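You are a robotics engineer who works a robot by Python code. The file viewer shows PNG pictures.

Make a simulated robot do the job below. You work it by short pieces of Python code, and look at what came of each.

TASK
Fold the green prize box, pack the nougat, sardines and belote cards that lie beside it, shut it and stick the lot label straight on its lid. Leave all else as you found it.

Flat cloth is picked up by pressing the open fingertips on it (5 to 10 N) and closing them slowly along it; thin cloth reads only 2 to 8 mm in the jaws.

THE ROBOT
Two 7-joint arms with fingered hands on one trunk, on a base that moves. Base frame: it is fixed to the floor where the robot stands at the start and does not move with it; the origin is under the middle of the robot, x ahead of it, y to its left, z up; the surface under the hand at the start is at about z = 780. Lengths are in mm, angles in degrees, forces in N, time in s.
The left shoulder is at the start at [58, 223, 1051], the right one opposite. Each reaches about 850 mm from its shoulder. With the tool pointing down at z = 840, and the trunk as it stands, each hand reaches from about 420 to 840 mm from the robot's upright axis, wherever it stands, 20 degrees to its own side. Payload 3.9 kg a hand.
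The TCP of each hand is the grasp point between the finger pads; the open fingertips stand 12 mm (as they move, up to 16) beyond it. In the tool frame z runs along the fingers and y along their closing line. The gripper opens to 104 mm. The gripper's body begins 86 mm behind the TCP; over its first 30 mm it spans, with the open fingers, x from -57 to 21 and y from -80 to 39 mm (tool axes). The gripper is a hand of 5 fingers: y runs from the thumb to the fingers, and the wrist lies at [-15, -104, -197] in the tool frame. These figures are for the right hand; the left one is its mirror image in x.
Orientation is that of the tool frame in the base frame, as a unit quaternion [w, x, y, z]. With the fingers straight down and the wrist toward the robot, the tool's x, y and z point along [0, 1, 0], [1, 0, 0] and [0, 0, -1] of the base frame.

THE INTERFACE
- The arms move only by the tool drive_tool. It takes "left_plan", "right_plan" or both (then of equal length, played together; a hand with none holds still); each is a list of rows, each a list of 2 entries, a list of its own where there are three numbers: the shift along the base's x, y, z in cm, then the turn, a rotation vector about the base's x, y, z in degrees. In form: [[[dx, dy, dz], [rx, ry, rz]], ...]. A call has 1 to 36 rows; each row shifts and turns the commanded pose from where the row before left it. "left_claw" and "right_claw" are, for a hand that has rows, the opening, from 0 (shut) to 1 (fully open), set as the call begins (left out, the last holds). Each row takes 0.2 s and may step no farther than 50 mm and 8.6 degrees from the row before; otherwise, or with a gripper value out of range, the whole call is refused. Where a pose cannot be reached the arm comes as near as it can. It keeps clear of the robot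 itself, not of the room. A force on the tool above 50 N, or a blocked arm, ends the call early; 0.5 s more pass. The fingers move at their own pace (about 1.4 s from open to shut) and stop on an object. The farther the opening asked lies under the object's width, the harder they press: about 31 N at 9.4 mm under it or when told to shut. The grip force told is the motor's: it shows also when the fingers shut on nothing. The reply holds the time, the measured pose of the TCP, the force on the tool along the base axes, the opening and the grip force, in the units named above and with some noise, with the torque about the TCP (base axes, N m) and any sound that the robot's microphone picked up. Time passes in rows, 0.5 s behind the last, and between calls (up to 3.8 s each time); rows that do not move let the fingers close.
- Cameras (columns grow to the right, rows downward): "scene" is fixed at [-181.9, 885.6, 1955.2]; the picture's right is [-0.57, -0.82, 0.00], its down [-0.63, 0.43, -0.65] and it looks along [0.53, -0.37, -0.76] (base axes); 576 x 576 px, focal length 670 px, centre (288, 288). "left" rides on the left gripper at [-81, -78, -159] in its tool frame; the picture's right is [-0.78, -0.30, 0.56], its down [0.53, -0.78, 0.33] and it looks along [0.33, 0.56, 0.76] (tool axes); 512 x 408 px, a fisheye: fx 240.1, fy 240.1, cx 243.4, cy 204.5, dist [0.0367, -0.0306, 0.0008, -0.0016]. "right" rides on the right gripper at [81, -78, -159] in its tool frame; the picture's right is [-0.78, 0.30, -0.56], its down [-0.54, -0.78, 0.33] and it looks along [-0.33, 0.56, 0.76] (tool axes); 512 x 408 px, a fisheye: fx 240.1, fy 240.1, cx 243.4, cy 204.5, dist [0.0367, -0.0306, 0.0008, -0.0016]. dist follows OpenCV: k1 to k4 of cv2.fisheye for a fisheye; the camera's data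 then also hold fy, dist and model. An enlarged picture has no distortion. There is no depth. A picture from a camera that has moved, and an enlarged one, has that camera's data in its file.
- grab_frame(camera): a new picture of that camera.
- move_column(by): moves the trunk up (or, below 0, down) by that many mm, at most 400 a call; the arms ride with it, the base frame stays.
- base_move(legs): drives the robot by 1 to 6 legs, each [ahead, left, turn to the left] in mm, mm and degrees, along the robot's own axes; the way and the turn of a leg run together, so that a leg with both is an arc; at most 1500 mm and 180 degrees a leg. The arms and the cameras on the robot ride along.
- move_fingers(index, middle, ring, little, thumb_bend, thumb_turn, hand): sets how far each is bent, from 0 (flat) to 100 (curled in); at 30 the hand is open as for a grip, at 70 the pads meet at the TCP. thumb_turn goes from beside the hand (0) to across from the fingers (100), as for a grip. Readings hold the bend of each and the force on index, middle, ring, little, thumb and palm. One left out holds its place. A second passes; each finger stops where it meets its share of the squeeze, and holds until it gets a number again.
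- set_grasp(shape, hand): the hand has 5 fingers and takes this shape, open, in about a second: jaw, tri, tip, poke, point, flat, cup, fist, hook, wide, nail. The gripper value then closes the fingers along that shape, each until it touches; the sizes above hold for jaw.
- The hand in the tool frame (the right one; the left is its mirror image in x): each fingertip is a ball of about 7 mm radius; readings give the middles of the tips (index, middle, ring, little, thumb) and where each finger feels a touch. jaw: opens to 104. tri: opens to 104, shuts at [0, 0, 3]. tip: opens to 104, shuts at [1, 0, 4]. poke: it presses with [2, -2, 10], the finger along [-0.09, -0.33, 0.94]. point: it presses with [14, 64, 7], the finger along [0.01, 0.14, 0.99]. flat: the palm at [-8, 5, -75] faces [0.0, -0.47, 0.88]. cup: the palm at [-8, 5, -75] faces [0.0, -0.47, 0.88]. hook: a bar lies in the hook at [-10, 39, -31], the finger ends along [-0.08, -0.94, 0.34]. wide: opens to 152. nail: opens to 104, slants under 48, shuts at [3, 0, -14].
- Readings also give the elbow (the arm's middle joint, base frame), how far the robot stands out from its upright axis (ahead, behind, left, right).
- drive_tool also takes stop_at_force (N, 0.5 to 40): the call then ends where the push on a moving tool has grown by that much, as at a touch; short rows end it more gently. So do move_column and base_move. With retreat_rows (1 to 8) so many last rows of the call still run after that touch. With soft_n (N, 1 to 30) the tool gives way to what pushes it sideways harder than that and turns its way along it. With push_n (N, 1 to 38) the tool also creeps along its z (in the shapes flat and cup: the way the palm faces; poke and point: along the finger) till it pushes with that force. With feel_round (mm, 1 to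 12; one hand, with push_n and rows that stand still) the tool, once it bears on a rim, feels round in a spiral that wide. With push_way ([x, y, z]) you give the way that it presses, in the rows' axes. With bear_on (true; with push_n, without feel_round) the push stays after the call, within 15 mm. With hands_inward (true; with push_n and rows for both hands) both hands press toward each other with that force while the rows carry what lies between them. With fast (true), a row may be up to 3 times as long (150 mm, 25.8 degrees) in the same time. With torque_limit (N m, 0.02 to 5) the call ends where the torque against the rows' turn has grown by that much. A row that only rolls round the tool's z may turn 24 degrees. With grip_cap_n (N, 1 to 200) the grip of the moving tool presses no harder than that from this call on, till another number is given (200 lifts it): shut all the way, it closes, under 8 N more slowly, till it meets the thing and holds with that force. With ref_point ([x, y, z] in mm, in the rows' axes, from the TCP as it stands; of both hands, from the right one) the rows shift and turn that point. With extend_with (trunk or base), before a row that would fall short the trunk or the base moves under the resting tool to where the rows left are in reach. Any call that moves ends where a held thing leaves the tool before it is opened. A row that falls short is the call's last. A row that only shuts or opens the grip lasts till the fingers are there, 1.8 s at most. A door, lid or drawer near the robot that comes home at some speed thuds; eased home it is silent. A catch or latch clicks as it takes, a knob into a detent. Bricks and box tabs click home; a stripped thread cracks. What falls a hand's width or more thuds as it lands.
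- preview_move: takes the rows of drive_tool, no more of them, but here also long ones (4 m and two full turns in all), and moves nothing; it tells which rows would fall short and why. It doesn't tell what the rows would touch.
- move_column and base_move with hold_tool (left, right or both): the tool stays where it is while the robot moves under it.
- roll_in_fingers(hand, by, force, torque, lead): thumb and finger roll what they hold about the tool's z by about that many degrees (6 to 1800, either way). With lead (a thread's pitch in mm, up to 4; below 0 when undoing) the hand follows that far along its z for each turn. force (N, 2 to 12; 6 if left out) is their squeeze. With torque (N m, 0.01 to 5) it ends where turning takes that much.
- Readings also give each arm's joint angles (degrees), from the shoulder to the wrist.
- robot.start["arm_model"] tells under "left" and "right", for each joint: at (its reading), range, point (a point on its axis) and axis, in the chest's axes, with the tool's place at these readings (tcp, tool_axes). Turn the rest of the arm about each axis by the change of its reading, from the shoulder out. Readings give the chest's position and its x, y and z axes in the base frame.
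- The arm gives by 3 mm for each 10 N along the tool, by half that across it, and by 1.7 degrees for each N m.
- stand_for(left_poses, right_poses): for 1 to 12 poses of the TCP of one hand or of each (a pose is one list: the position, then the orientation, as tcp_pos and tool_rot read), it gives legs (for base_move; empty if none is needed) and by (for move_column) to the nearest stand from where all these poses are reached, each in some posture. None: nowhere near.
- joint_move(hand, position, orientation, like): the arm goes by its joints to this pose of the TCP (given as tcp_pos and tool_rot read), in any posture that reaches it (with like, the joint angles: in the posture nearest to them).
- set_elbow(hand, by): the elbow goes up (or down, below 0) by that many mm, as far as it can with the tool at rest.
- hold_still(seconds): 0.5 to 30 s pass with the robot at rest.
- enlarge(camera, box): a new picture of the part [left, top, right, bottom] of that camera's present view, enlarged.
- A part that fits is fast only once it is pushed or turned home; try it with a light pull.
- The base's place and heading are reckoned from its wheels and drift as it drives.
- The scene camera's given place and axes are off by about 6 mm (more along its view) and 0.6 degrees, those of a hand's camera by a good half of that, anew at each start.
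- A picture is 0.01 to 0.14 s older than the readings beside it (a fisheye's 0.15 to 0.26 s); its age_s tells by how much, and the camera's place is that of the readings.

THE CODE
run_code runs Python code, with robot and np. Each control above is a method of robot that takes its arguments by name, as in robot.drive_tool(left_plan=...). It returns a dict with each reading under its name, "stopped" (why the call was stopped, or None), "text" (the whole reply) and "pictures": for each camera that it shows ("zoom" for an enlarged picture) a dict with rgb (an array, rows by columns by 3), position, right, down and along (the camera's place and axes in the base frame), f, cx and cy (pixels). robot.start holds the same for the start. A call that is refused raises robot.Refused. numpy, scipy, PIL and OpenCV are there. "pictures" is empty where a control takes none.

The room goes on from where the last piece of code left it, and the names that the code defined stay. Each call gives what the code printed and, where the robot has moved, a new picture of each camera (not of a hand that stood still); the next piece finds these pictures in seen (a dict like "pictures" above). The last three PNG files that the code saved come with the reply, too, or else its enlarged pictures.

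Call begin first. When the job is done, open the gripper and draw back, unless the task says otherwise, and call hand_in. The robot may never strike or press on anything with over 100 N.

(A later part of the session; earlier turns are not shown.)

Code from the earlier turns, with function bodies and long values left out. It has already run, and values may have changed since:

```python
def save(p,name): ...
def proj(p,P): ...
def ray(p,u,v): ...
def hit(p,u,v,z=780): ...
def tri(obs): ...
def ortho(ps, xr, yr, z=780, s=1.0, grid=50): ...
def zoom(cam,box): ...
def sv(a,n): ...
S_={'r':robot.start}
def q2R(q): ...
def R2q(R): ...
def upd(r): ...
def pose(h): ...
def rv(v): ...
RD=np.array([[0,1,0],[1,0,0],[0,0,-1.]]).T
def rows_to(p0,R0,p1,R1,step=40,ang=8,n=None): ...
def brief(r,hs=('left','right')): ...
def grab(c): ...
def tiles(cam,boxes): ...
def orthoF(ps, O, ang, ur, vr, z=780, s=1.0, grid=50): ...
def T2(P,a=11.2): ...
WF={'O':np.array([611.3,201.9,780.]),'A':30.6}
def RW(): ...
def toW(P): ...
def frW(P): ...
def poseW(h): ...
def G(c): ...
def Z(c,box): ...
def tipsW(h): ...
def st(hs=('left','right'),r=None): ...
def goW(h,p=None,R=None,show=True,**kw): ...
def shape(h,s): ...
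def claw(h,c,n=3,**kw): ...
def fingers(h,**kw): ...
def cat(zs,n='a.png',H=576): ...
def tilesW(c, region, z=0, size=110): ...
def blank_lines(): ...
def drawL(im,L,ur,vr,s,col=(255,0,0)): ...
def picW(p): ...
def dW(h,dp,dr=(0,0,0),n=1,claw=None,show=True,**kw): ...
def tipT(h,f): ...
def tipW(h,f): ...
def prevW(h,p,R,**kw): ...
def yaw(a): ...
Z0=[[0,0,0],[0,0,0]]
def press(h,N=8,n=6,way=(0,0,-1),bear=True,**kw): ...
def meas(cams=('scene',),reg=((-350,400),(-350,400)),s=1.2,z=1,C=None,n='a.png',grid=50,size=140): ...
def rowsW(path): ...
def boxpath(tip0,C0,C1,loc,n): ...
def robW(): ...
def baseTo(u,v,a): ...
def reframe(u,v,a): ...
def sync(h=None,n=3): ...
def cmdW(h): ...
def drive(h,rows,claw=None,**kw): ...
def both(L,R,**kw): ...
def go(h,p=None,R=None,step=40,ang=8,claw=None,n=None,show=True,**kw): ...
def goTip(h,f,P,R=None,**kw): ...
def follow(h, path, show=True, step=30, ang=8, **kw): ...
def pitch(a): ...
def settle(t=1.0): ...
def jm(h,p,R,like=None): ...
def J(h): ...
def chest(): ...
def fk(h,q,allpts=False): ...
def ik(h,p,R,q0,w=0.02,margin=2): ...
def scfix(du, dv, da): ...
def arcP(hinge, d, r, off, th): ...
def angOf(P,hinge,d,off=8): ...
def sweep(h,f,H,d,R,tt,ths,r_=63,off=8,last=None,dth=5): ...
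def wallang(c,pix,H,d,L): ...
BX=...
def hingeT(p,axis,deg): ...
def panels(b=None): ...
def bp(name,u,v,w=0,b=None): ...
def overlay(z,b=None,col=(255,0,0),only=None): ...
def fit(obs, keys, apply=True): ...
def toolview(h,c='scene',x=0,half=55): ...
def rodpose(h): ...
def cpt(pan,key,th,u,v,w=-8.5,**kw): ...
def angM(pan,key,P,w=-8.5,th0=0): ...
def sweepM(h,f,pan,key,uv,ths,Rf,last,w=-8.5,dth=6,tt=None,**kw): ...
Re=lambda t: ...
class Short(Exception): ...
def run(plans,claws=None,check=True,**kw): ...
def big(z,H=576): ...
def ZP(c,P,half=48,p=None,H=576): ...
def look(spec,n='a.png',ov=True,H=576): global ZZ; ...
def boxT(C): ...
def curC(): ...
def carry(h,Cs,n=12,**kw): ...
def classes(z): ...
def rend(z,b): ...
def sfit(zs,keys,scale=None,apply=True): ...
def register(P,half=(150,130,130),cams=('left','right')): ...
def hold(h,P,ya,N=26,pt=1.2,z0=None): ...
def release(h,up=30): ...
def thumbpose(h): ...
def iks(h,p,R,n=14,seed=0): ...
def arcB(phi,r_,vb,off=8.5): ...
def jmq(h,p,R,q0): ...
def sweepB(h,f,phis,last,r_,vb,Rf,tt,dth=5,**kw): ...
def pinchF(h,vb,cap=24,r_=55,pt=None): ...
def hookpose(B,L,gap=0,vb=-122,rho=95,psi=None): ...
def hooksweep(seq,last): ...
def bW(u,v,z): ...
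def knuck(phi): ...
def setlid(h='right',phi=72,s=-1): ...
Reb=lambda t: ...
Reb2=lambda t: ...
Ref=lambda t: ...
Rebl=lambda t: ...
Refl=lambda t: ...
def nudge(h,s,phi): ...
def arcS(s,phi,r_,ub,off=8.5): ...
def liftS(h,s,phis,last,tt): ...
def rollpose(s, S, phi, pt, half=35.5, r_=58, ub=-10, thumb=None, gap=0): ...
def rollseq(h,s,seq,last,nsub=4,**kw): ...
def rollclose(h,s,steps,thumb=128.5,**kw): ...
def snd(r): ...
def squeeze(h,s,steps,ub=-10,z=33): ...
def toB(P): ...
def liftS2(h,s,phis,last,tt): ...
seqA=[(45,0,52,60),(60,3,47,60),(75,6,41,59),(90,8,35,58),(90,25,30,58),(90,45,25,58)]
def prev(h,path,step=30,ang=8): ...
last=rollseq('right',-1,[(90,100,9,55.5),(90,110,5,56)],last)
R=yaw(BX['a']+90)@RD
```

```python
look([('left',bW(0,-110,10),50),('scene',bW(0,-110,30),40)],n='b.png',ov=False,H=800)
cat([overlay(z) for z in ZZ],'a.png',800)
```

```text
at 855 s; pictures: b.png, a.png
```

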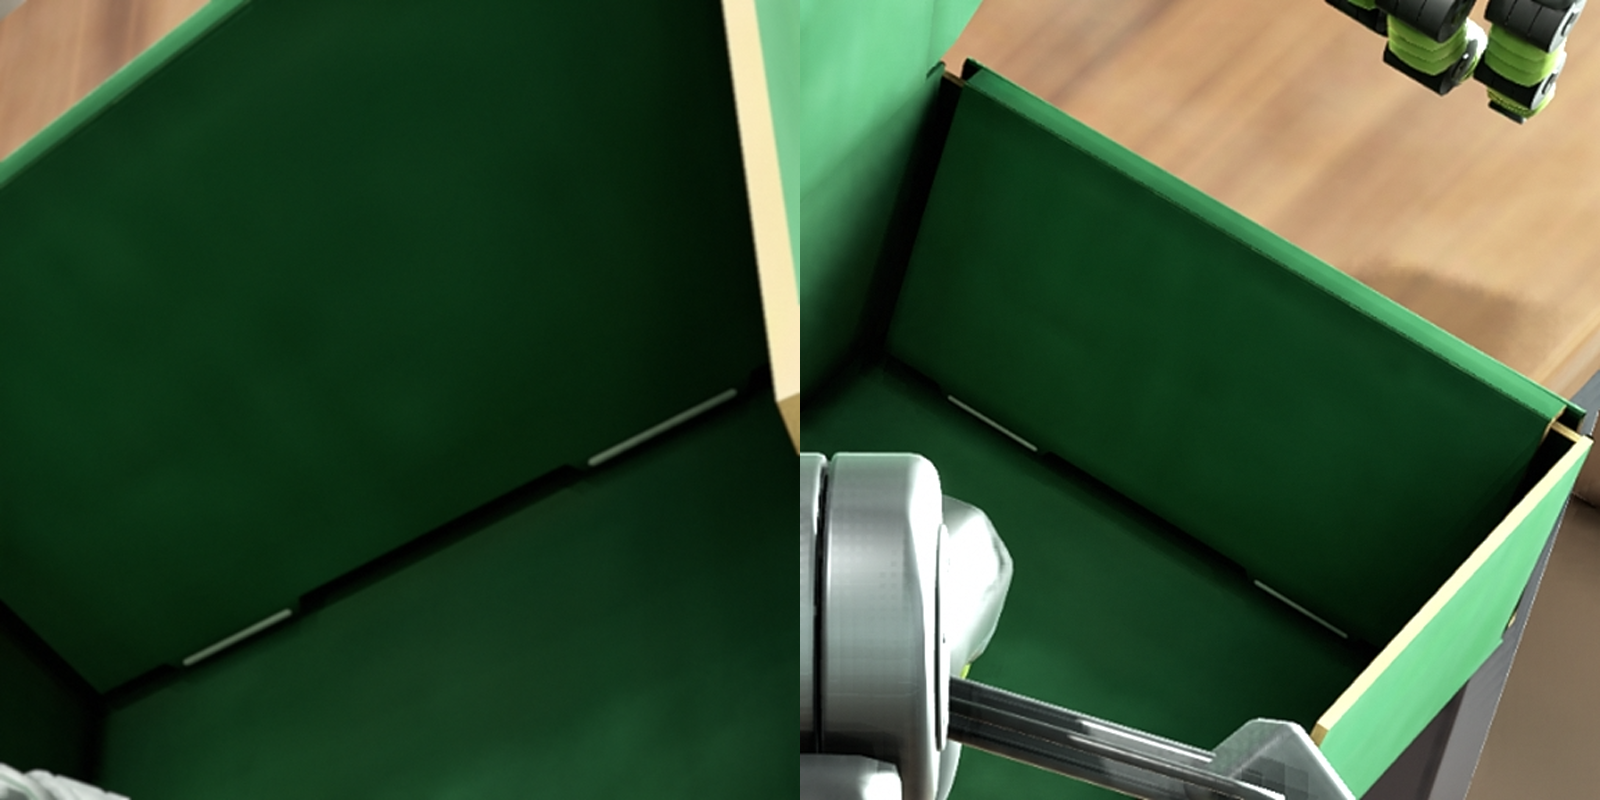

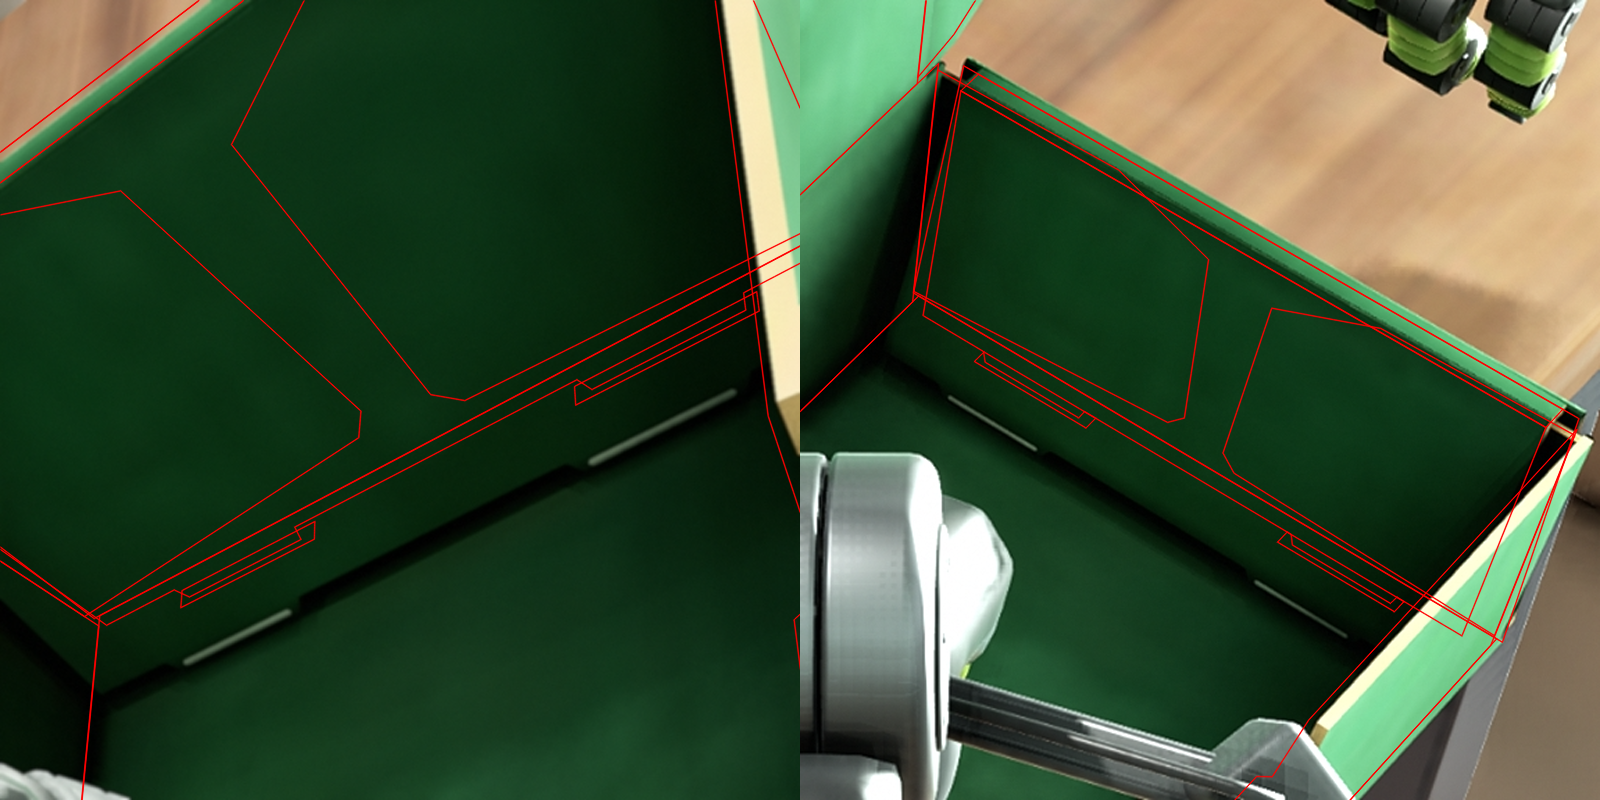

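```python
R=yaw(BX['a']+90)@RD
goW('right',bW(-10,-112,105),R,step=20,claw=0.36,grip_cap_n=200,show=False)
goW('right',bW(-10,-109,60),R,step=15,show=False)
goW('right',bW(-10,-108,23),R,step=10,stop_at_force=5)
squeeze('right',-1,[(111,0.23),(114,0.17),(116.5,0.12),(118,0.08)],z=24)
look([('scene',bW(0,-100,50),60),('left',bW(0,-110,30),70)],n='b.png',ov=False)
```

```text
t=859.7 stop=None
  r p=[-100.2, -118.9, 22.5] rot=[0.2, -0.5, 91.0] F=[-0.9, -0.2, -0.1] op=36.0 ff=[0.0, 0.0, 0.0, 0.0, 0.0, 0.0]
111 0.23 24.9 [0.1, 0.1, 0.7, 0.0, 1.9, 0.0] [-0.3 -2.1  0. ] | o [1.9, 3.0, 0.0, 0.1, 18.9, 0.0]  []
114 0.17 20.2 [1.7, 0.6, 1.0, 0.0, 6.9, 0.0] [ 0.6 -4.5  0.5] | o [2.6, 3.0, 0.0, 0.0, 18.4, 0.0]  []
116.5 0.12 15.0 [2.8, 1.4, 2.0, 0.1, 9.4, 0.0] [ 0.2 -3.5 -0.4] | o [2.3, 3.2, 0.0, 0.0, 18.3, 0.0]  []
118 0.08 12.3 [2.4, 1.1, 0.8, 0.1, 9.5, 0.1] [ 0.5 -4.9  0. ] | o [2.8, 2.8, 0.0, 0.1, 18.1, 0.0]  []
at 866 s; pictures: scene, right, b.png
```

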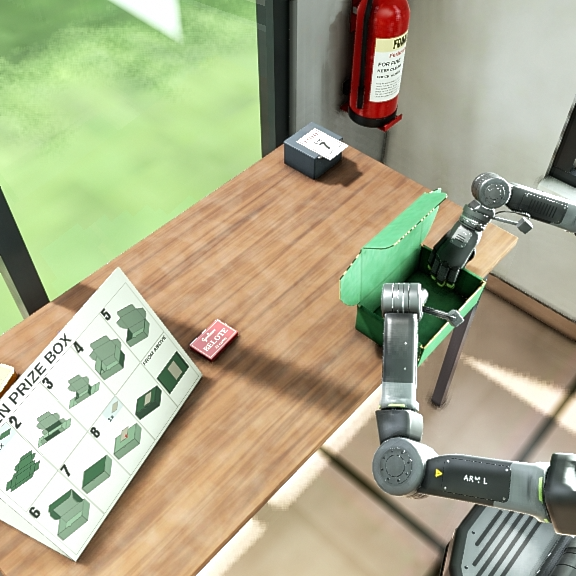

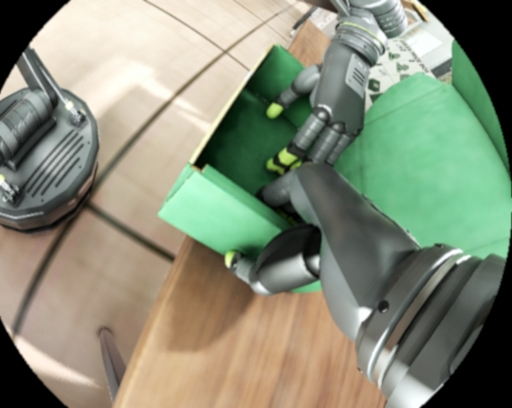

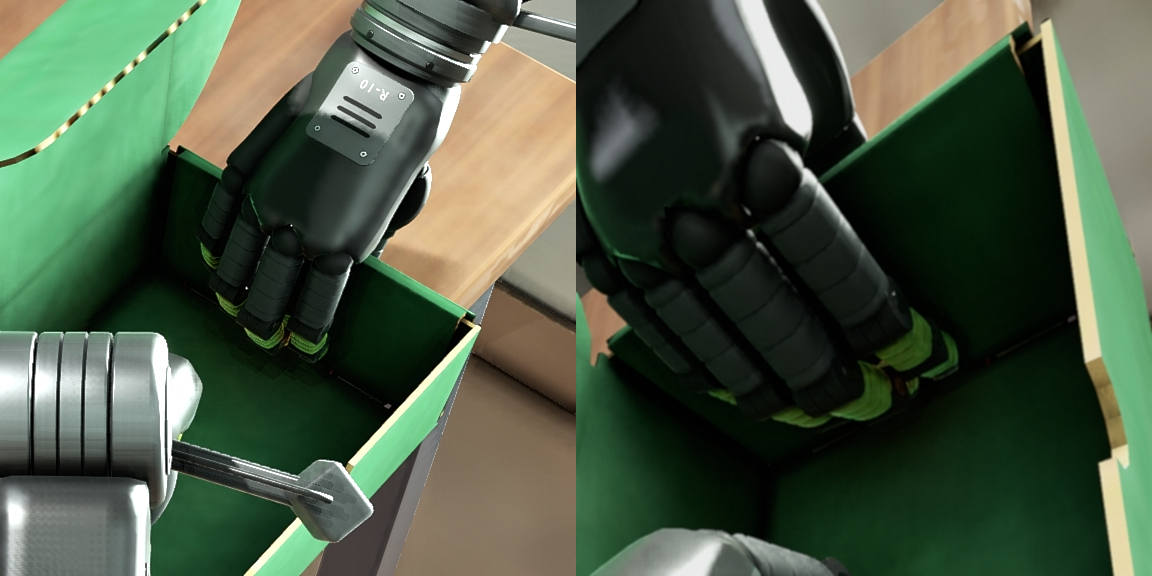

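```python
squeeze('right',-1,[(119.5,0.03)],z=24)
r=settle(0.6); print(snd(S_['r']))
claw('right',0.3,4); print(snd(S_['r']))
goW('right',bW(-10,-118,105),R,step=20); print(snd(S_['r']))
goW('right',bW(-25,-185,125),R,step=20)
look([('left',bW(0,-110,10),50),('scene',bW(0,-110,30),40)],n='b.png',ov=False,H=800)
```

```text
119.5 0.03 8.2 [6.3, 3.3, 1.8, 1.1, 14.1, 0.0] [ 0.1 -1.3 -0.4] | o [2.4, 3.0, 0.0, 0.0, 18.5, 0.0]  []
[]
['heard: click, click']
t=871.5 stop=None
  r p=[-102.0, -127.9, 104.3] rot=[0.2, -0.3, 90.8] F=[0.6, -0.4, -0.1] op=31.0 ff=[0.0, 0.1, 0.0, 0.1, 0.0, 0.0]
[]
t=872.9 stop=None
  r p=[-114.6, -195.8, 123.2] rot=[0.2, -0.3, 90.8] F=[-0.2, -0.1, 0.6] op=31.0 ff=[0.0, 0.1, 0.0, 0.1, 0.0, 0.1]
at 873 s; pictures: scene, right, b.png
```

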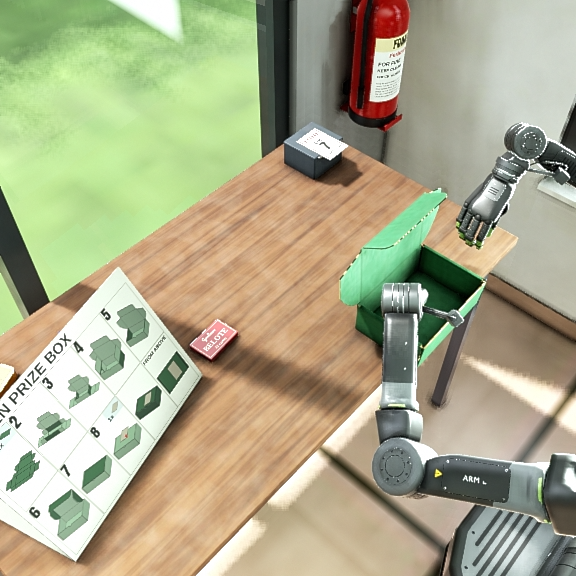

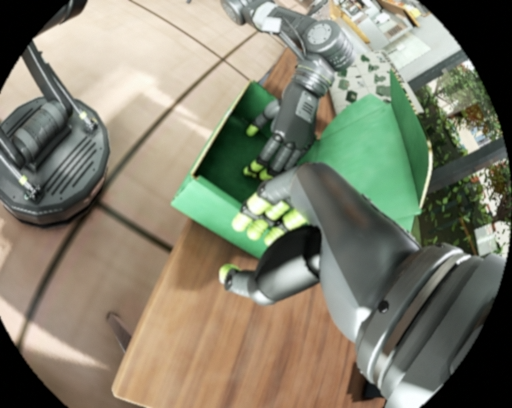

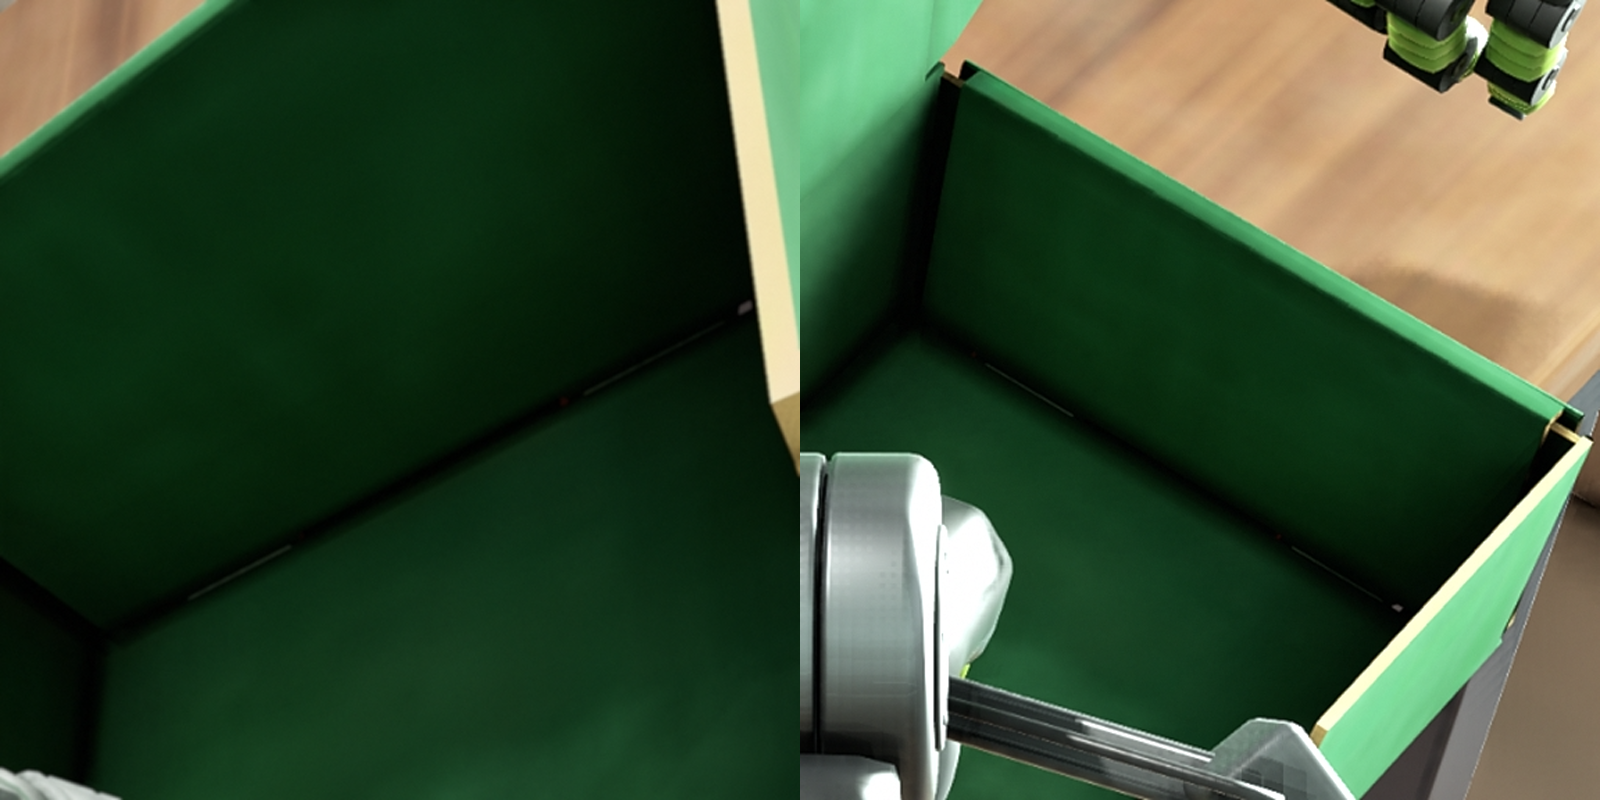

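```python
release('left',45)
R=yaw(BX['a']-70)@pitch(1.2)@RD
goW('left',bW(-22,42,104),R,step=20)
goW('left',bW(-70,150,120),R,step=25)
goW('left',bW(-90,220,135),R,step=25)
goW('right',bW(-20,-110,115),yaw(BX['a']+80)@pitch(-10)@RD,step=25)
look([('right',bW(0,110,10),40),('left',bW(0,-110,10),40)],n='b.png',ov=False,H=800)
cat([overlay(z) for z in ZZ],'a.png',800)
```

```text
(resync left e=10.9 ea=0.5) []
t=875.3 stop=None
  l p=[-99.8, 33.4, 44.2] rot=[-0.7, -0.9, -69.1] F=[0.9, -0.4, -0.3] op=70.9 ff=[0.0, 0.0, 0.0, 0.0, 0.0, 0.0]
t=876.7 stop=None
  l p=[-114.3, 30.4, 106.0] rot=[-0.7, -0.9, -69.0] F=[-0.5, -0.2, 0.1] op=70.9 ff=[0.1, 0.1, 0.0, 0.1, 0.0, 0.0]
t=878.7 stop=None
  l p=[-165.3, 138.0, 122.2] rot=[-0.7, -0.9, -69.1] F=[1.0, -0.5, -0.5] op=70.9 ff=[0.1, 0.0, 0.1, 0.0, 0.0, 0.0]
t=879.8 stop=None
  l p=[-184.2, 207.4, 135.6] rot=[-0.8, -1.0, -69.1] F=[-0.0, 0.7, 0.5] op=70.9 ff=[0.0, 0.0, 0.0, 0.0, 0.0, 0.0]
t=881.1 stop=None
  r p=[-109.2, -118.3, 112.8] rot=[-7.0, 8.4, 80.7] F=[-0.1, 0.6, 0.1] op=31.0 ff=[0.1, 0.1, 0.0, 0.0, 0.1, 0.1]
at 881 s; pictures: scene, right, left, b.png, a.png
```

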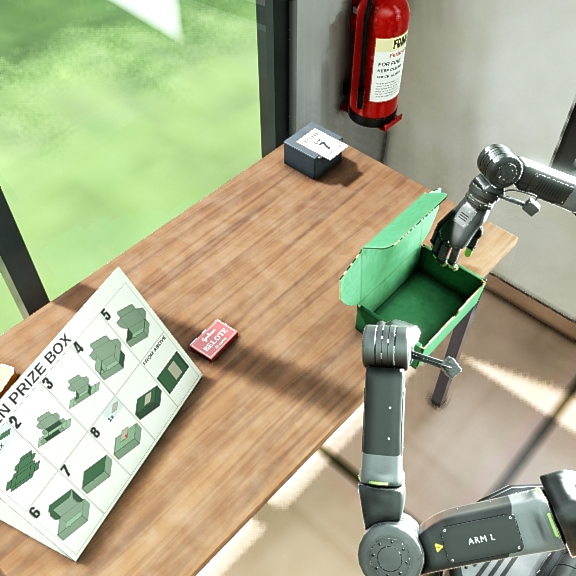

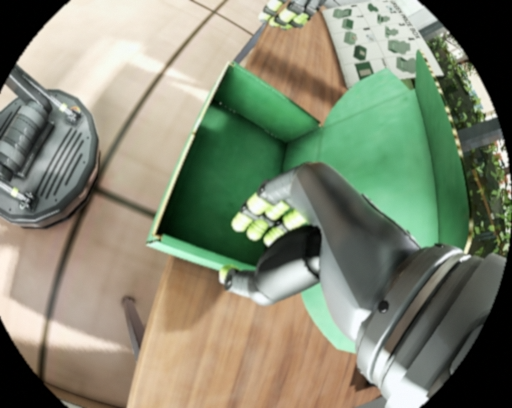

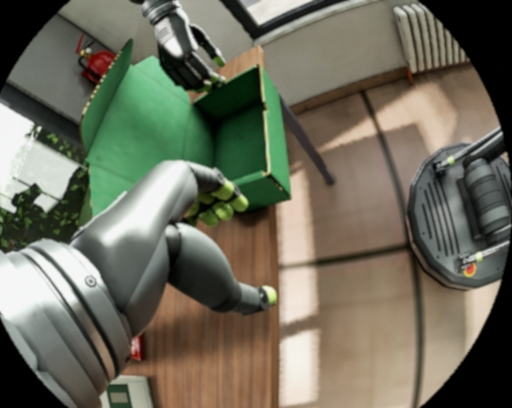

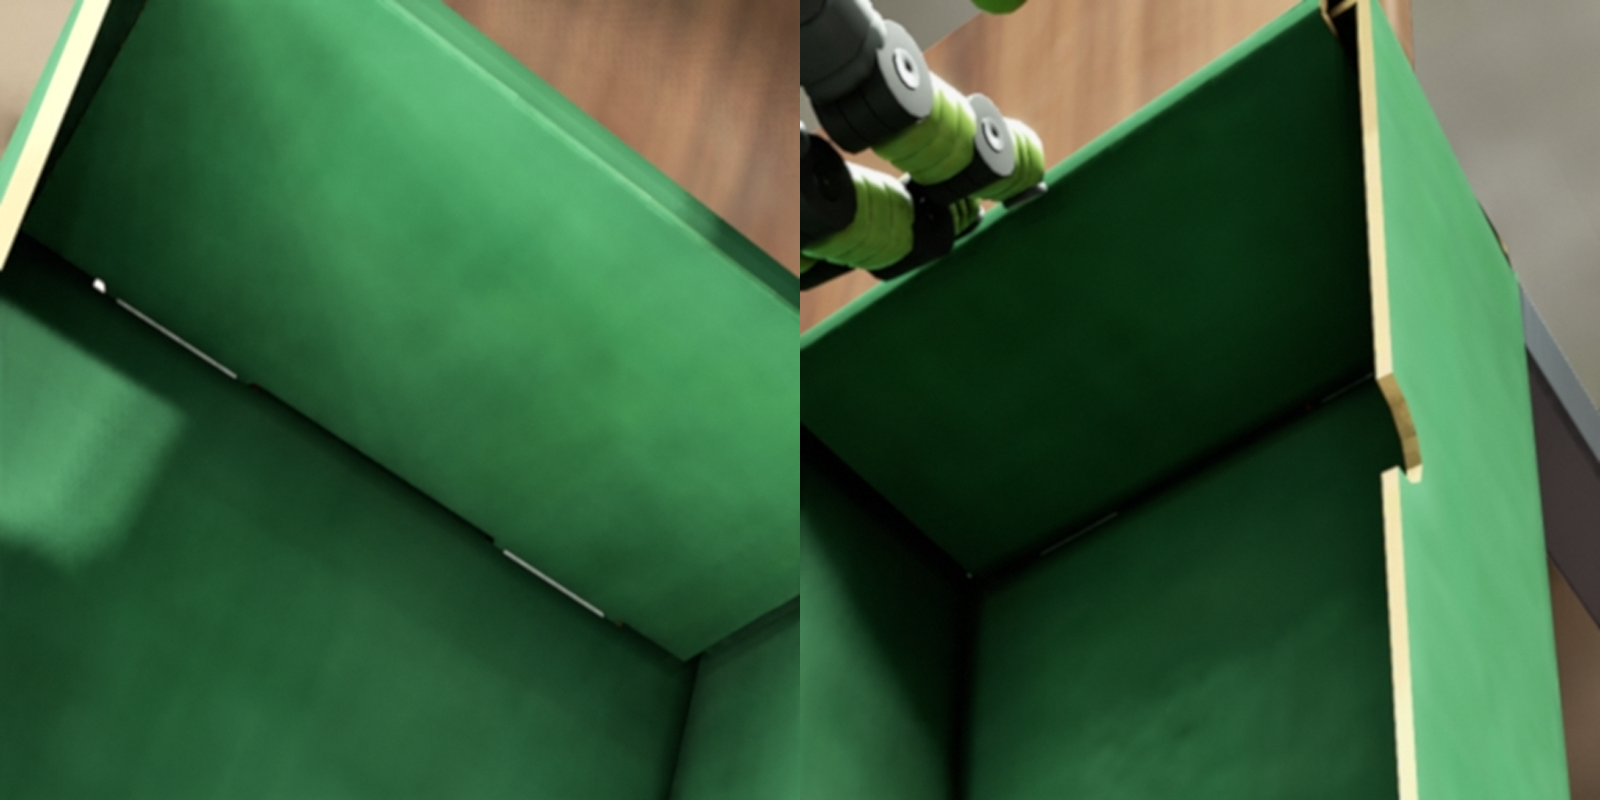

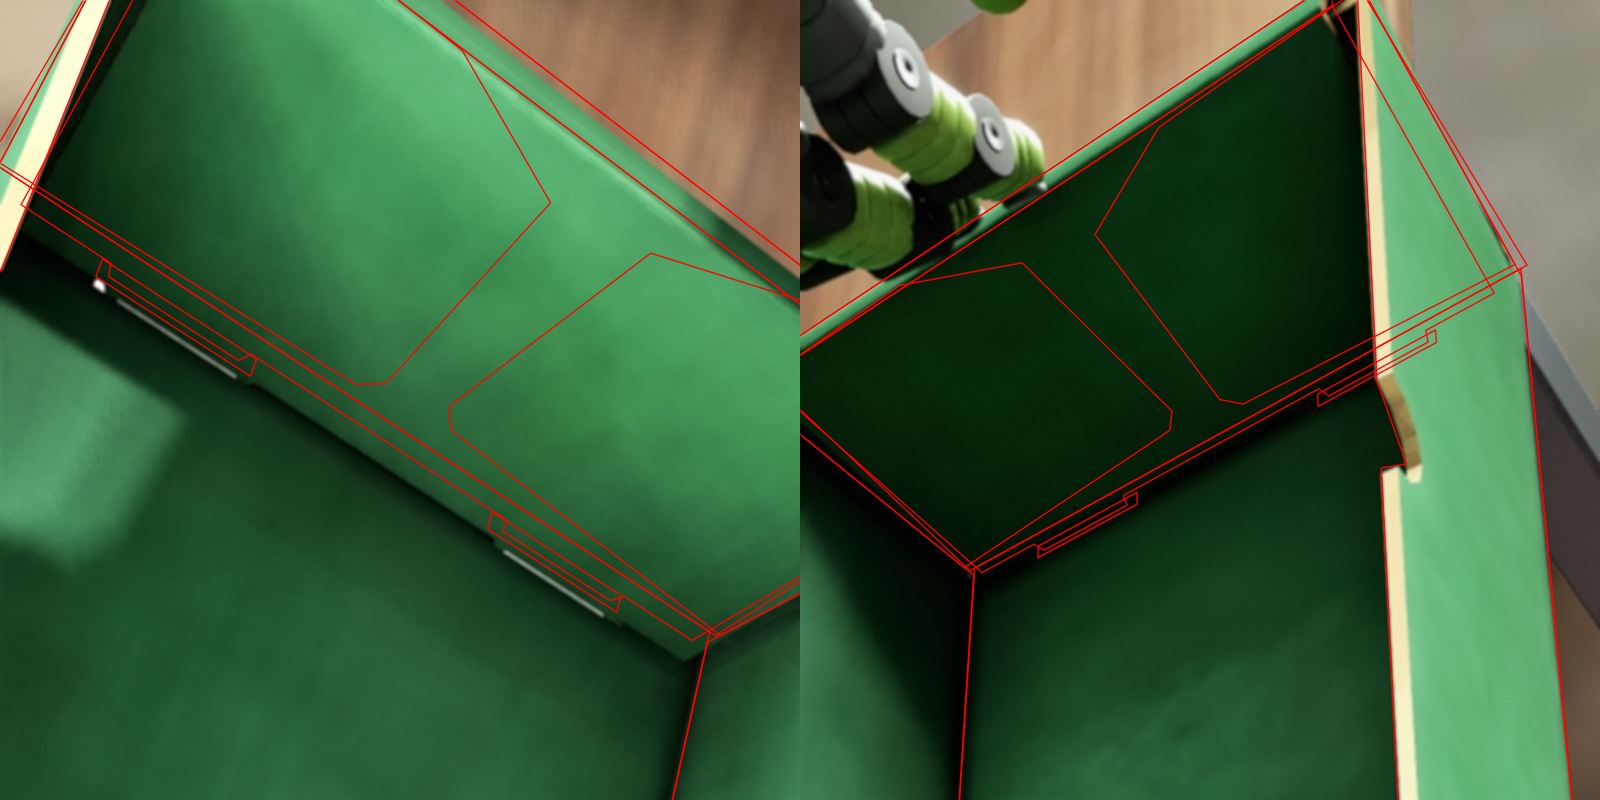

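```python
for h,s in (('left',1),('right',-1)):
    R=yaw(BX['a']-90*s)@RD
    goW(h,bW(-10,117.5*s,112),R,step=25,claw=0.32,show=False)
    goW(h,bW(-10,117.5*s,60),R,step=15,show=False)
    goW(h,bW(-10,117.5*s,25),R,step=10,stop_at_force=5)
r=run({'left':[Z0]*4,'right':[Z0]*4},{'left':0.03,'right':0.03}); st(); print(snd(r))
```

```text
t=885.9 stop=None
  l p=[-104.6, 105.5, 26.0] rot=[-0.3, -0.1, -89.0] F=[-0.3, -0.2, 0.2] op=33.5 ff=[0.0, 0.1, 0.1, 0.0, 0.1, 0.2]
t=890.5 stop=None
  r p=[-99.6, -127.3, 24.0] rot=[0.4, -0.0, 90.8] F=[-0.4, 0.4, 0.0] op=33.1 ff=[0.0, 0.0, 0.0, 0.0, 0.1, 0.0]
t=893.1 stop=None
  l p=[-104.3, 105.5, 25.7] rot=[-0.5, -0.2, -89.1] F=[-0.3, -2.0, 0.6] op=6.3 ff=[5.3, 1.4, 2.2, 1.6, 8.0, 0.1]
  r p=[-99.6, -126.8, 24.5] rot=[0.4, -0.1, 90.9] F=[1.6, 2.8, 0.4] op=4.3 ff=[5.0, 1.4, 1.9, 1.4, 7.0, 0.0]
[]
at 893 s; pictures: scene, right, left
```

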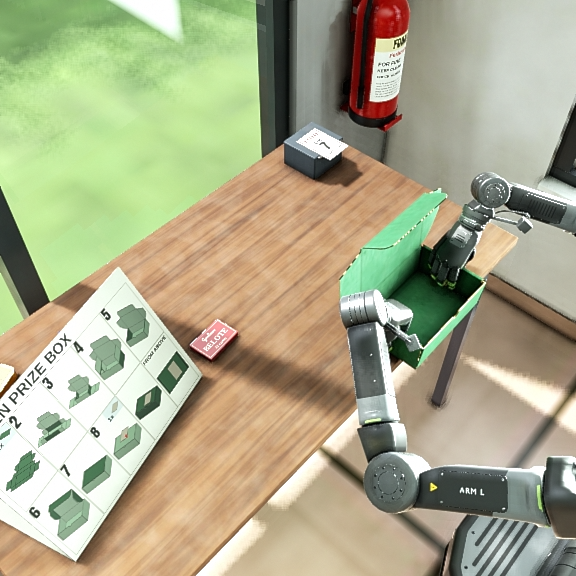

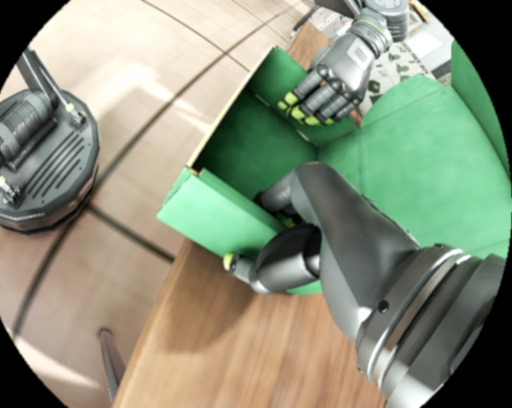

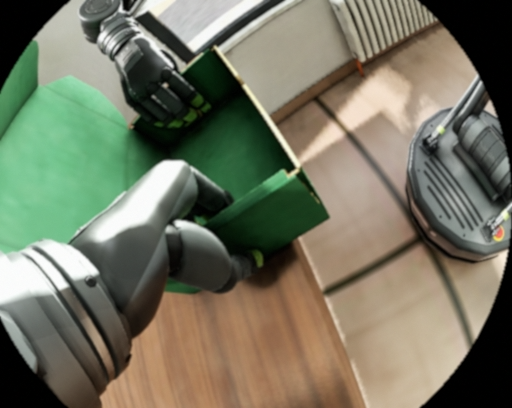

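```python
d=np.array([65,25,0.]); n=10
row=[(RW()@d/n/10).tolist(),[0,0,0]]
both([row]*n,[row]*n)
BX['u']+=65; BX['v']+=25
row=[[0,0,-0.1],[0,0,0]]
both([row]*2,[row]*2); print(snd(S_['r']))
r=run({'left':[Z0]*4,'right':[Z0]*4},{'left':0.3,'right':0.3}); print(snd(r))
row=[[0,0,1.5],[0,0,0]]
both([row]*6,[row]*6); print(snd(S_['r']))
for h,s in (('left',1),('right',-1)):
    goW(h,bW(-90,200*s,135),yaw(BX['a']-60*s)@RD,step=25)
look([('scene',bW(0,0,80),110),('left',bW(0,0,70),150),('right',bW(0,0,70),150)],n='b.png',ov=True)
```

```text
t=895.6 stop=None
  l p=[-39.4, 130.5, 27.1] rot=[0.1, 0.1, -89.2] F=[-0.4, -0.9, 0.5] op=4.9 ff=[4.0, 1.0, 1.2, 0.7, 6.3, 0.0]
  r p=[-34.6, -101.3, 23.9] rot=[0.4, -0.1, 90.9] F=[0.3, 0.7, 1.4] op=5.1 ff=[4.1, 1.0, 1.9, 0.4, 6.5, 0.0]
t=896.6 stop=None
  l p=[-37.9, 131.5, 26.0] rot=[0.1, -0.1, -89.3] F=[-2.1, -1.2, 2.9] op=5.5 ff=[4.1, 1.1, 1.2, 1.7, 7.5, 0.1]
  r p=[-34.5, -101.6, 23.5] rot=[0.4, -0.1, 90.9] F=[-0.3, 1.6, 4.6] op=5.1 ff=[4.5, 1.3, 2.1, 0.3, 6.4, 0.0]
[]
[]
t=901.5 stop=None
  l p=[-39.2, 129.6, 115.5] rot=[0.1, 0.1, -89.0] F=[-0.2, 0.2, -0.1] op=31.2 ff=[0.1, 0.1, 0.0, 0.0, 0.1, 0.1]
  r p=[-33.6, -101.0, 111.4] rot=[0.4, -0.0, 90.7] F=[0.5, -0.9, 0.6] op=31.9 ff=[0.0, 0.1, 0.1, 0.0, 0.0, 0.0]
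[]
t=903.0 stop=None
  l p=[-120.5, 211.7, 136.5] rot=[0.1, -0.5, -58.8] F=[0.2, -0.3, -0.3] op=31.2 ff=[0.0, 0.1, 0.0, 0.1, 0.1, 0.0]
t=904.5 stop=None
  r p=[-114.0, -187.5, 134.3] rot=[-0.1, -0.5, 60.7] F=[-0.3, 0.2, -0.5] op=32.1 ff=[0.1, 0.0, 0.0, 0.1, 0.0, 0.0]
at 905 s; pictures: scene, right, left, b.png
```

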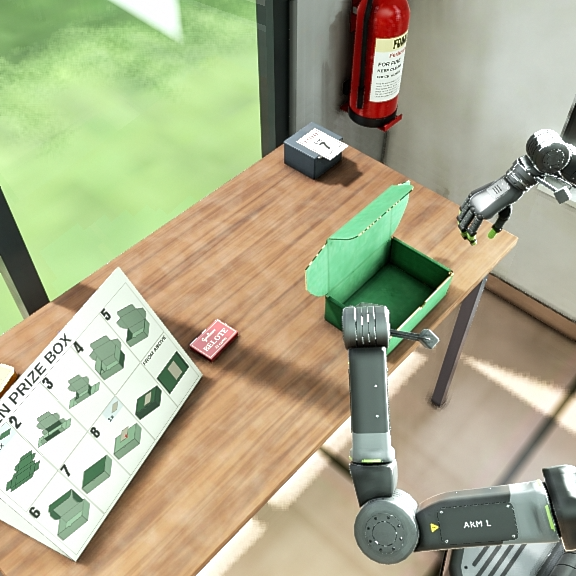

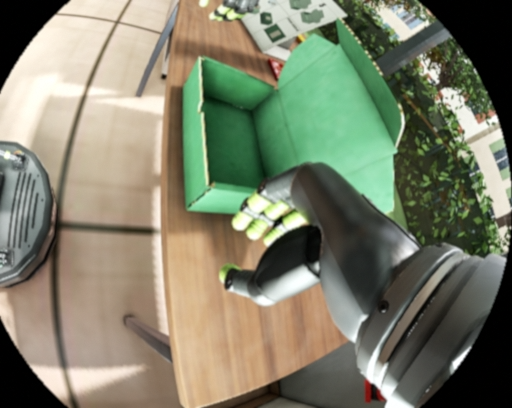

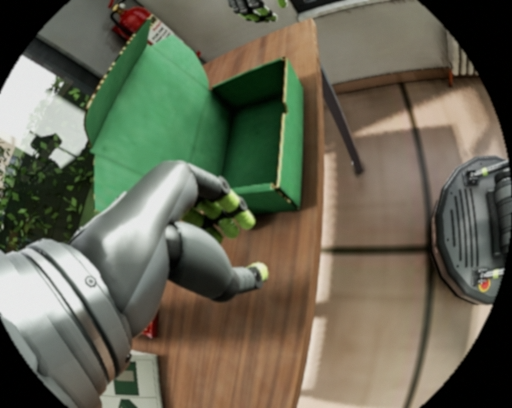

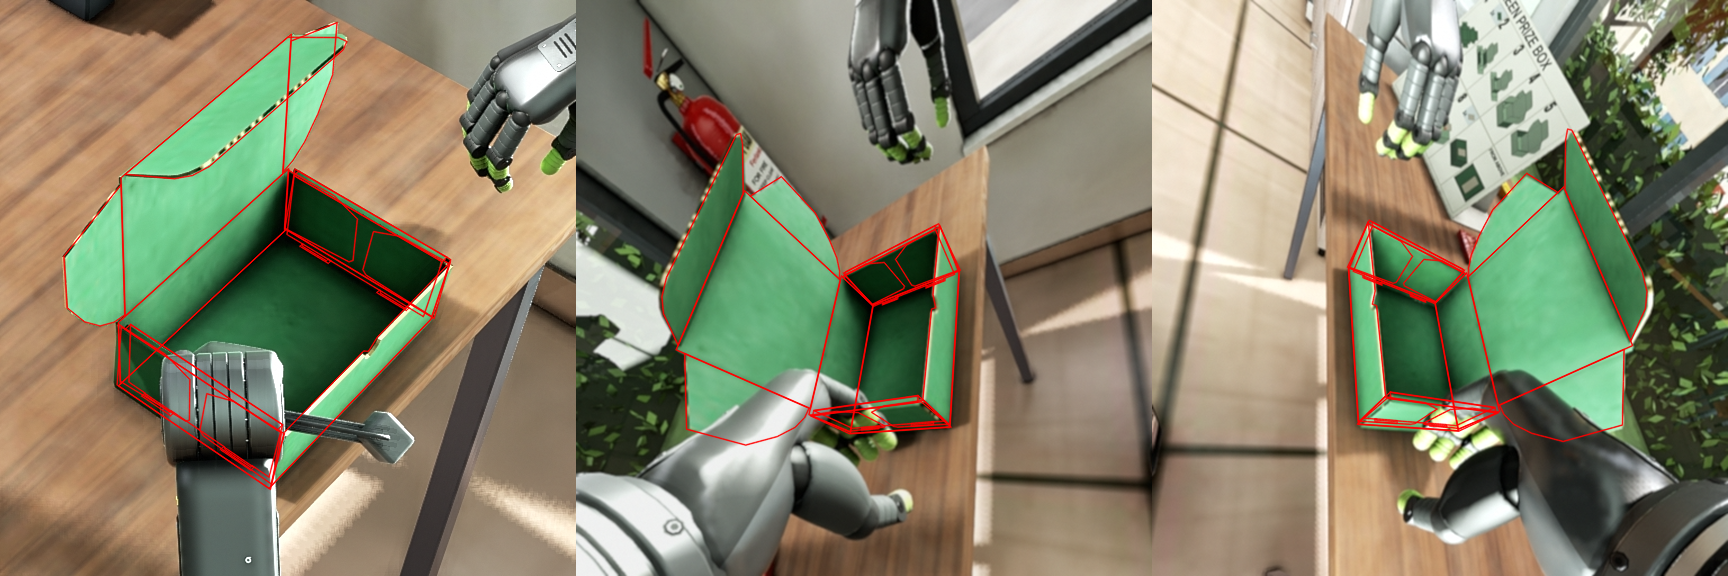

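```python
sfit(ZZ,['u','v','a','B','T'],scale=(3,1.5))
print(WF, robW())
print(S_['r']['text'][-900:])
```

```text
{'u': -26.9, 'v': 15.1, 'a': 1.0, 'B': 85.5, 'T': 65.5} miss 5398.0
{'O': array([489.22472385, 156.75969497, 780.        ]), 'A': 12.850000000000001} [-6.41978235e+02  3.65307632e+01  5.00000000e-02]
: [38.8, 535.9, 940.7]
right_tcp_pos: [419.8, -51.4, 914.3]
right_tool_rot: [0.003, 0.143, 0.99, 0.003]
right_wrist_force: [-0.3, 0.1, -0.5]
right_wrist_torque: [0.01, -0.02, 0.0]
right_opening: 32.1
right_grip_force: 0.1
right_shape: jaw
right_bend: [58.0, 58.0, 58.0, 58.0, 58.0, 100.0]
right_finger forces: [0.1, 0.0, 0.0, 0.1, 0.0, 0.0]
right_fingertips: [[6.6, 24.0, 3.9], [-10.5, 22.6, 4.3], [-27.4, 23.3, 0.4], [-41.9, 24.9, -12.2], [0.5, -22.4, 3.3]]
right_joint angles: [77.3, 52.2, -45.4, 98.0, 92.2, -82.3, -20.5]
right_elbow: [216.1, -355.5, 976.2]
right joints allow a turn about the tool's z of: [200.0, -140.0]
trunk travel left (down, up): [-172.0, 220.0]
robot x, y, heading: [-144.8, 49.6, 12.9]
stands out: [598.0, 425.0, 512.0, 553.0]
chest position: [-123.3, 53.7, 1053.2]
chest axes: [[0.959, 0.2233, -0.1746], [-0.2267, 0.974, 0.0003], [0.1702, 0.0393, 0.9846]]
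stops so far: 1
at 905 s; pictures: none, as the robot has not moved
```

```python
r=upd(robot.move_column(by=200)); sync(n=1); st(); print(r['chest position'],r['chest axes'],r['trunk travel left (down, up)'],toW(r['chest position']).round())
J('left');J('right')
```

```text
t=908.1 stop=None
  l p=[-119.0, 212.7, 336.0] rot=[0.1, -0.3, -59.1] F=[0.3, -0.4, 0.1] op=31.2 ff=[0.0, 0.1, 0.0, 0.0, 0.0, 0.1]
  r p=[-112.3, -185.6, 333.3] rot=[-0.2, -0.1, 60.8] F=[0.1, -0.6, 0.5] op=32.1 ff=[0.1, 0.0, 0.1, 0.0, 0.0, 0.1]
[-173.0, 42.8, 1256.1] [[0.974, 0.2267, -0.0043], [-0.2267, 0.974, 0.0001], [0.0042, 0.0008, 1.0]] [-372.0, 20.0] [-671.   36.  476.]
  j left [63.3, 35.0, -35.0, 89.6, 76.9, -90.7, -19.9] elbow [-381.  436.  367.]
  j right [64.1, 40.4, -36.0, 85.3, 82.3, -89.6, -27.7] elbow [-394. -389.  381.]
at 908 s; pictures: scene, right, left
```

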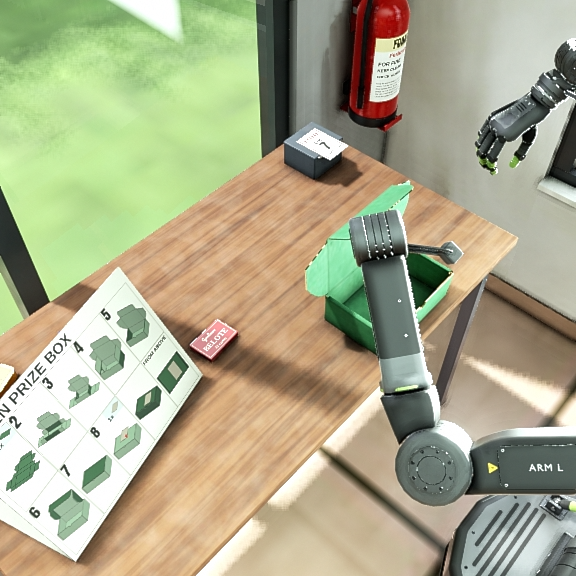

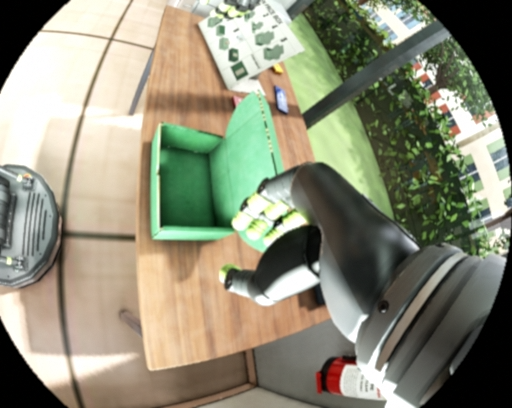

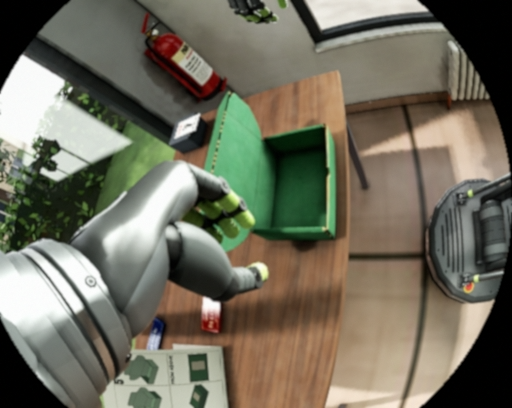

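```python
zr=big(Z('right',[225,30,325,130]),800); zl=big(Z('left',[110,290,228,408]),800)
cat([zr,zl],'b.png',800)
print(zr['position'],zl['position'])
```

```text
[-223.87212822 -213.31295516  490.8       ] [-230.97643994  237.55883233  494.1       ]
at 908 s; pictures: b.png
```

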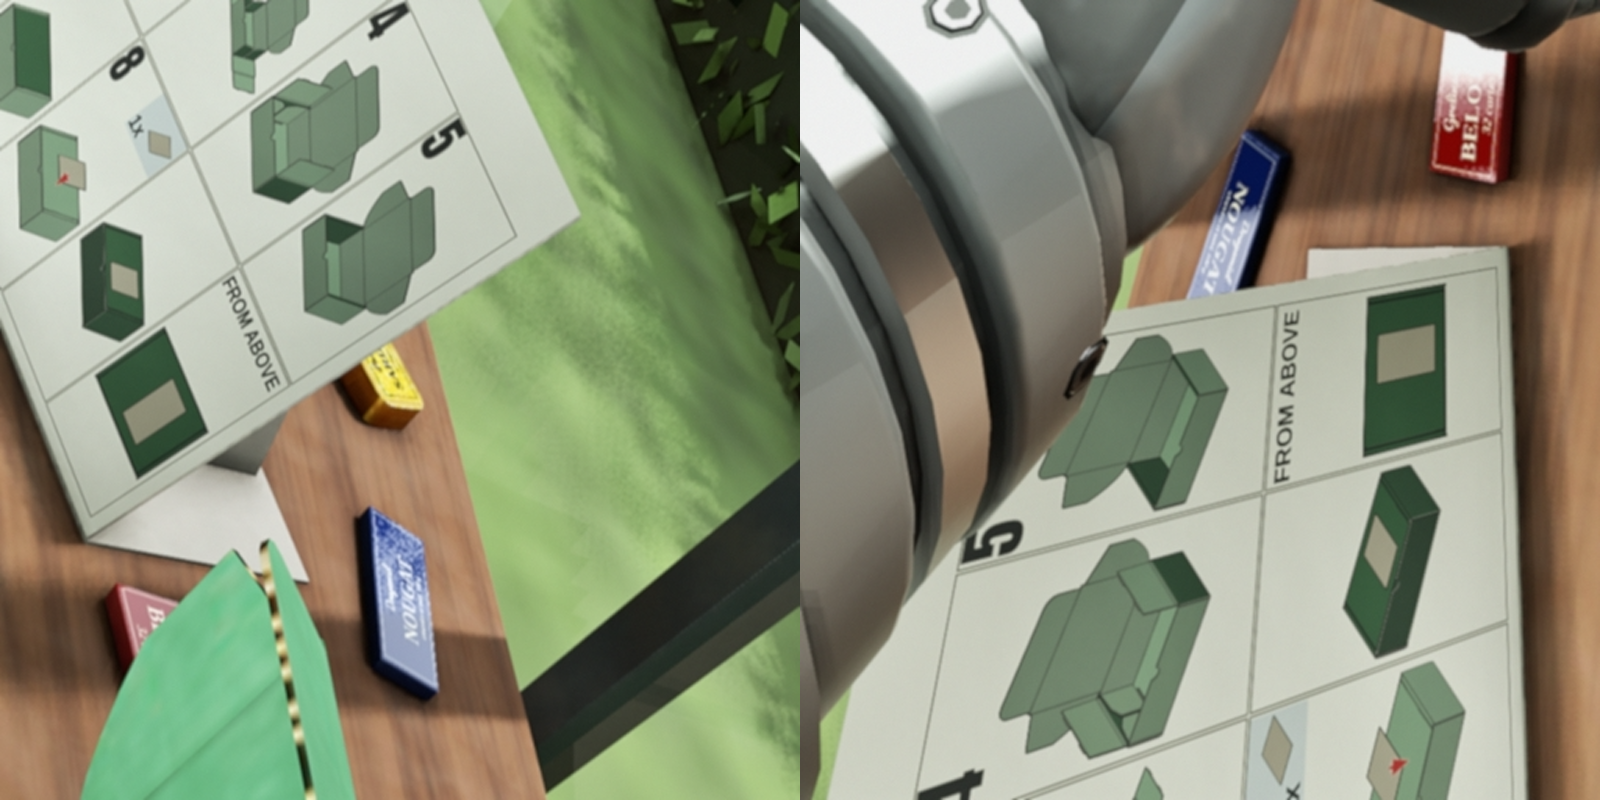

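```python
for n,pts,zz in [('nougat',[(371,508),(418,537),(438,693),(382,655)],16),('sard',[(382,397),(423,408),(392,345)],26),('board',[(88,540),(308,582),(255,475),(208,463)],2),('far',[(428,322),(545,790)],0),('belote',[(119,585)],18)]:
    print(n,[hit(zr,a,b,zz)[:2].round().tolist() for a,b in pts])
print('L nougat',[hit(zl,a-800,b,16)[:2].round().tolist() for a,b in [(1247,130),(1285,150)]],'board',hit(zl,706,247,2).round(),hit(zl,508,249,2).round(),'belote',[hit(zl,a-800,b,18)[:2].round().tolist() for a,b in [(1431,170),(1497,182)]])
zs=ZP('scene',[250,500,130],130,H=800); sv(zs['rgb'],'b.png')
print(tri([(zr,580,215),(G('scene'),120,267)]))
sc=G('scene'); print(hit(sc,202,376,2).round(),hit(sc,77,561,2).round())
```

```text
nougat [[384.0, 557.0], [430.0, 553.0], [412.0, 405.0], [362.0, 417.0]]
sard [[411.0, 669.0], [458.0, 686.0], [438.0, 740.0]]
board [[140.0, 420.0], [320.0, 472.0], [288.0, 550.0], [246.0, 538.0]]
far [[532.0, 857.0], [534.0, 376.0]]
belote [[146.0, 375.0]]
L nougat [[412.0, 408.0], [359.0, 410.0]] board [142. 417.   2.] [325. 470.   2.] belote [[203.0, 386.0], [145.0, 379.0]]
(array([282.88303839, 461.34292341, 262.72478511]), [np.float64(1.4221002824554974), np.float64(1.4221002824556337)])
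[143. 422.   2.] [ 26. 820.   2.]
at 908 s; pictures: b.png
```

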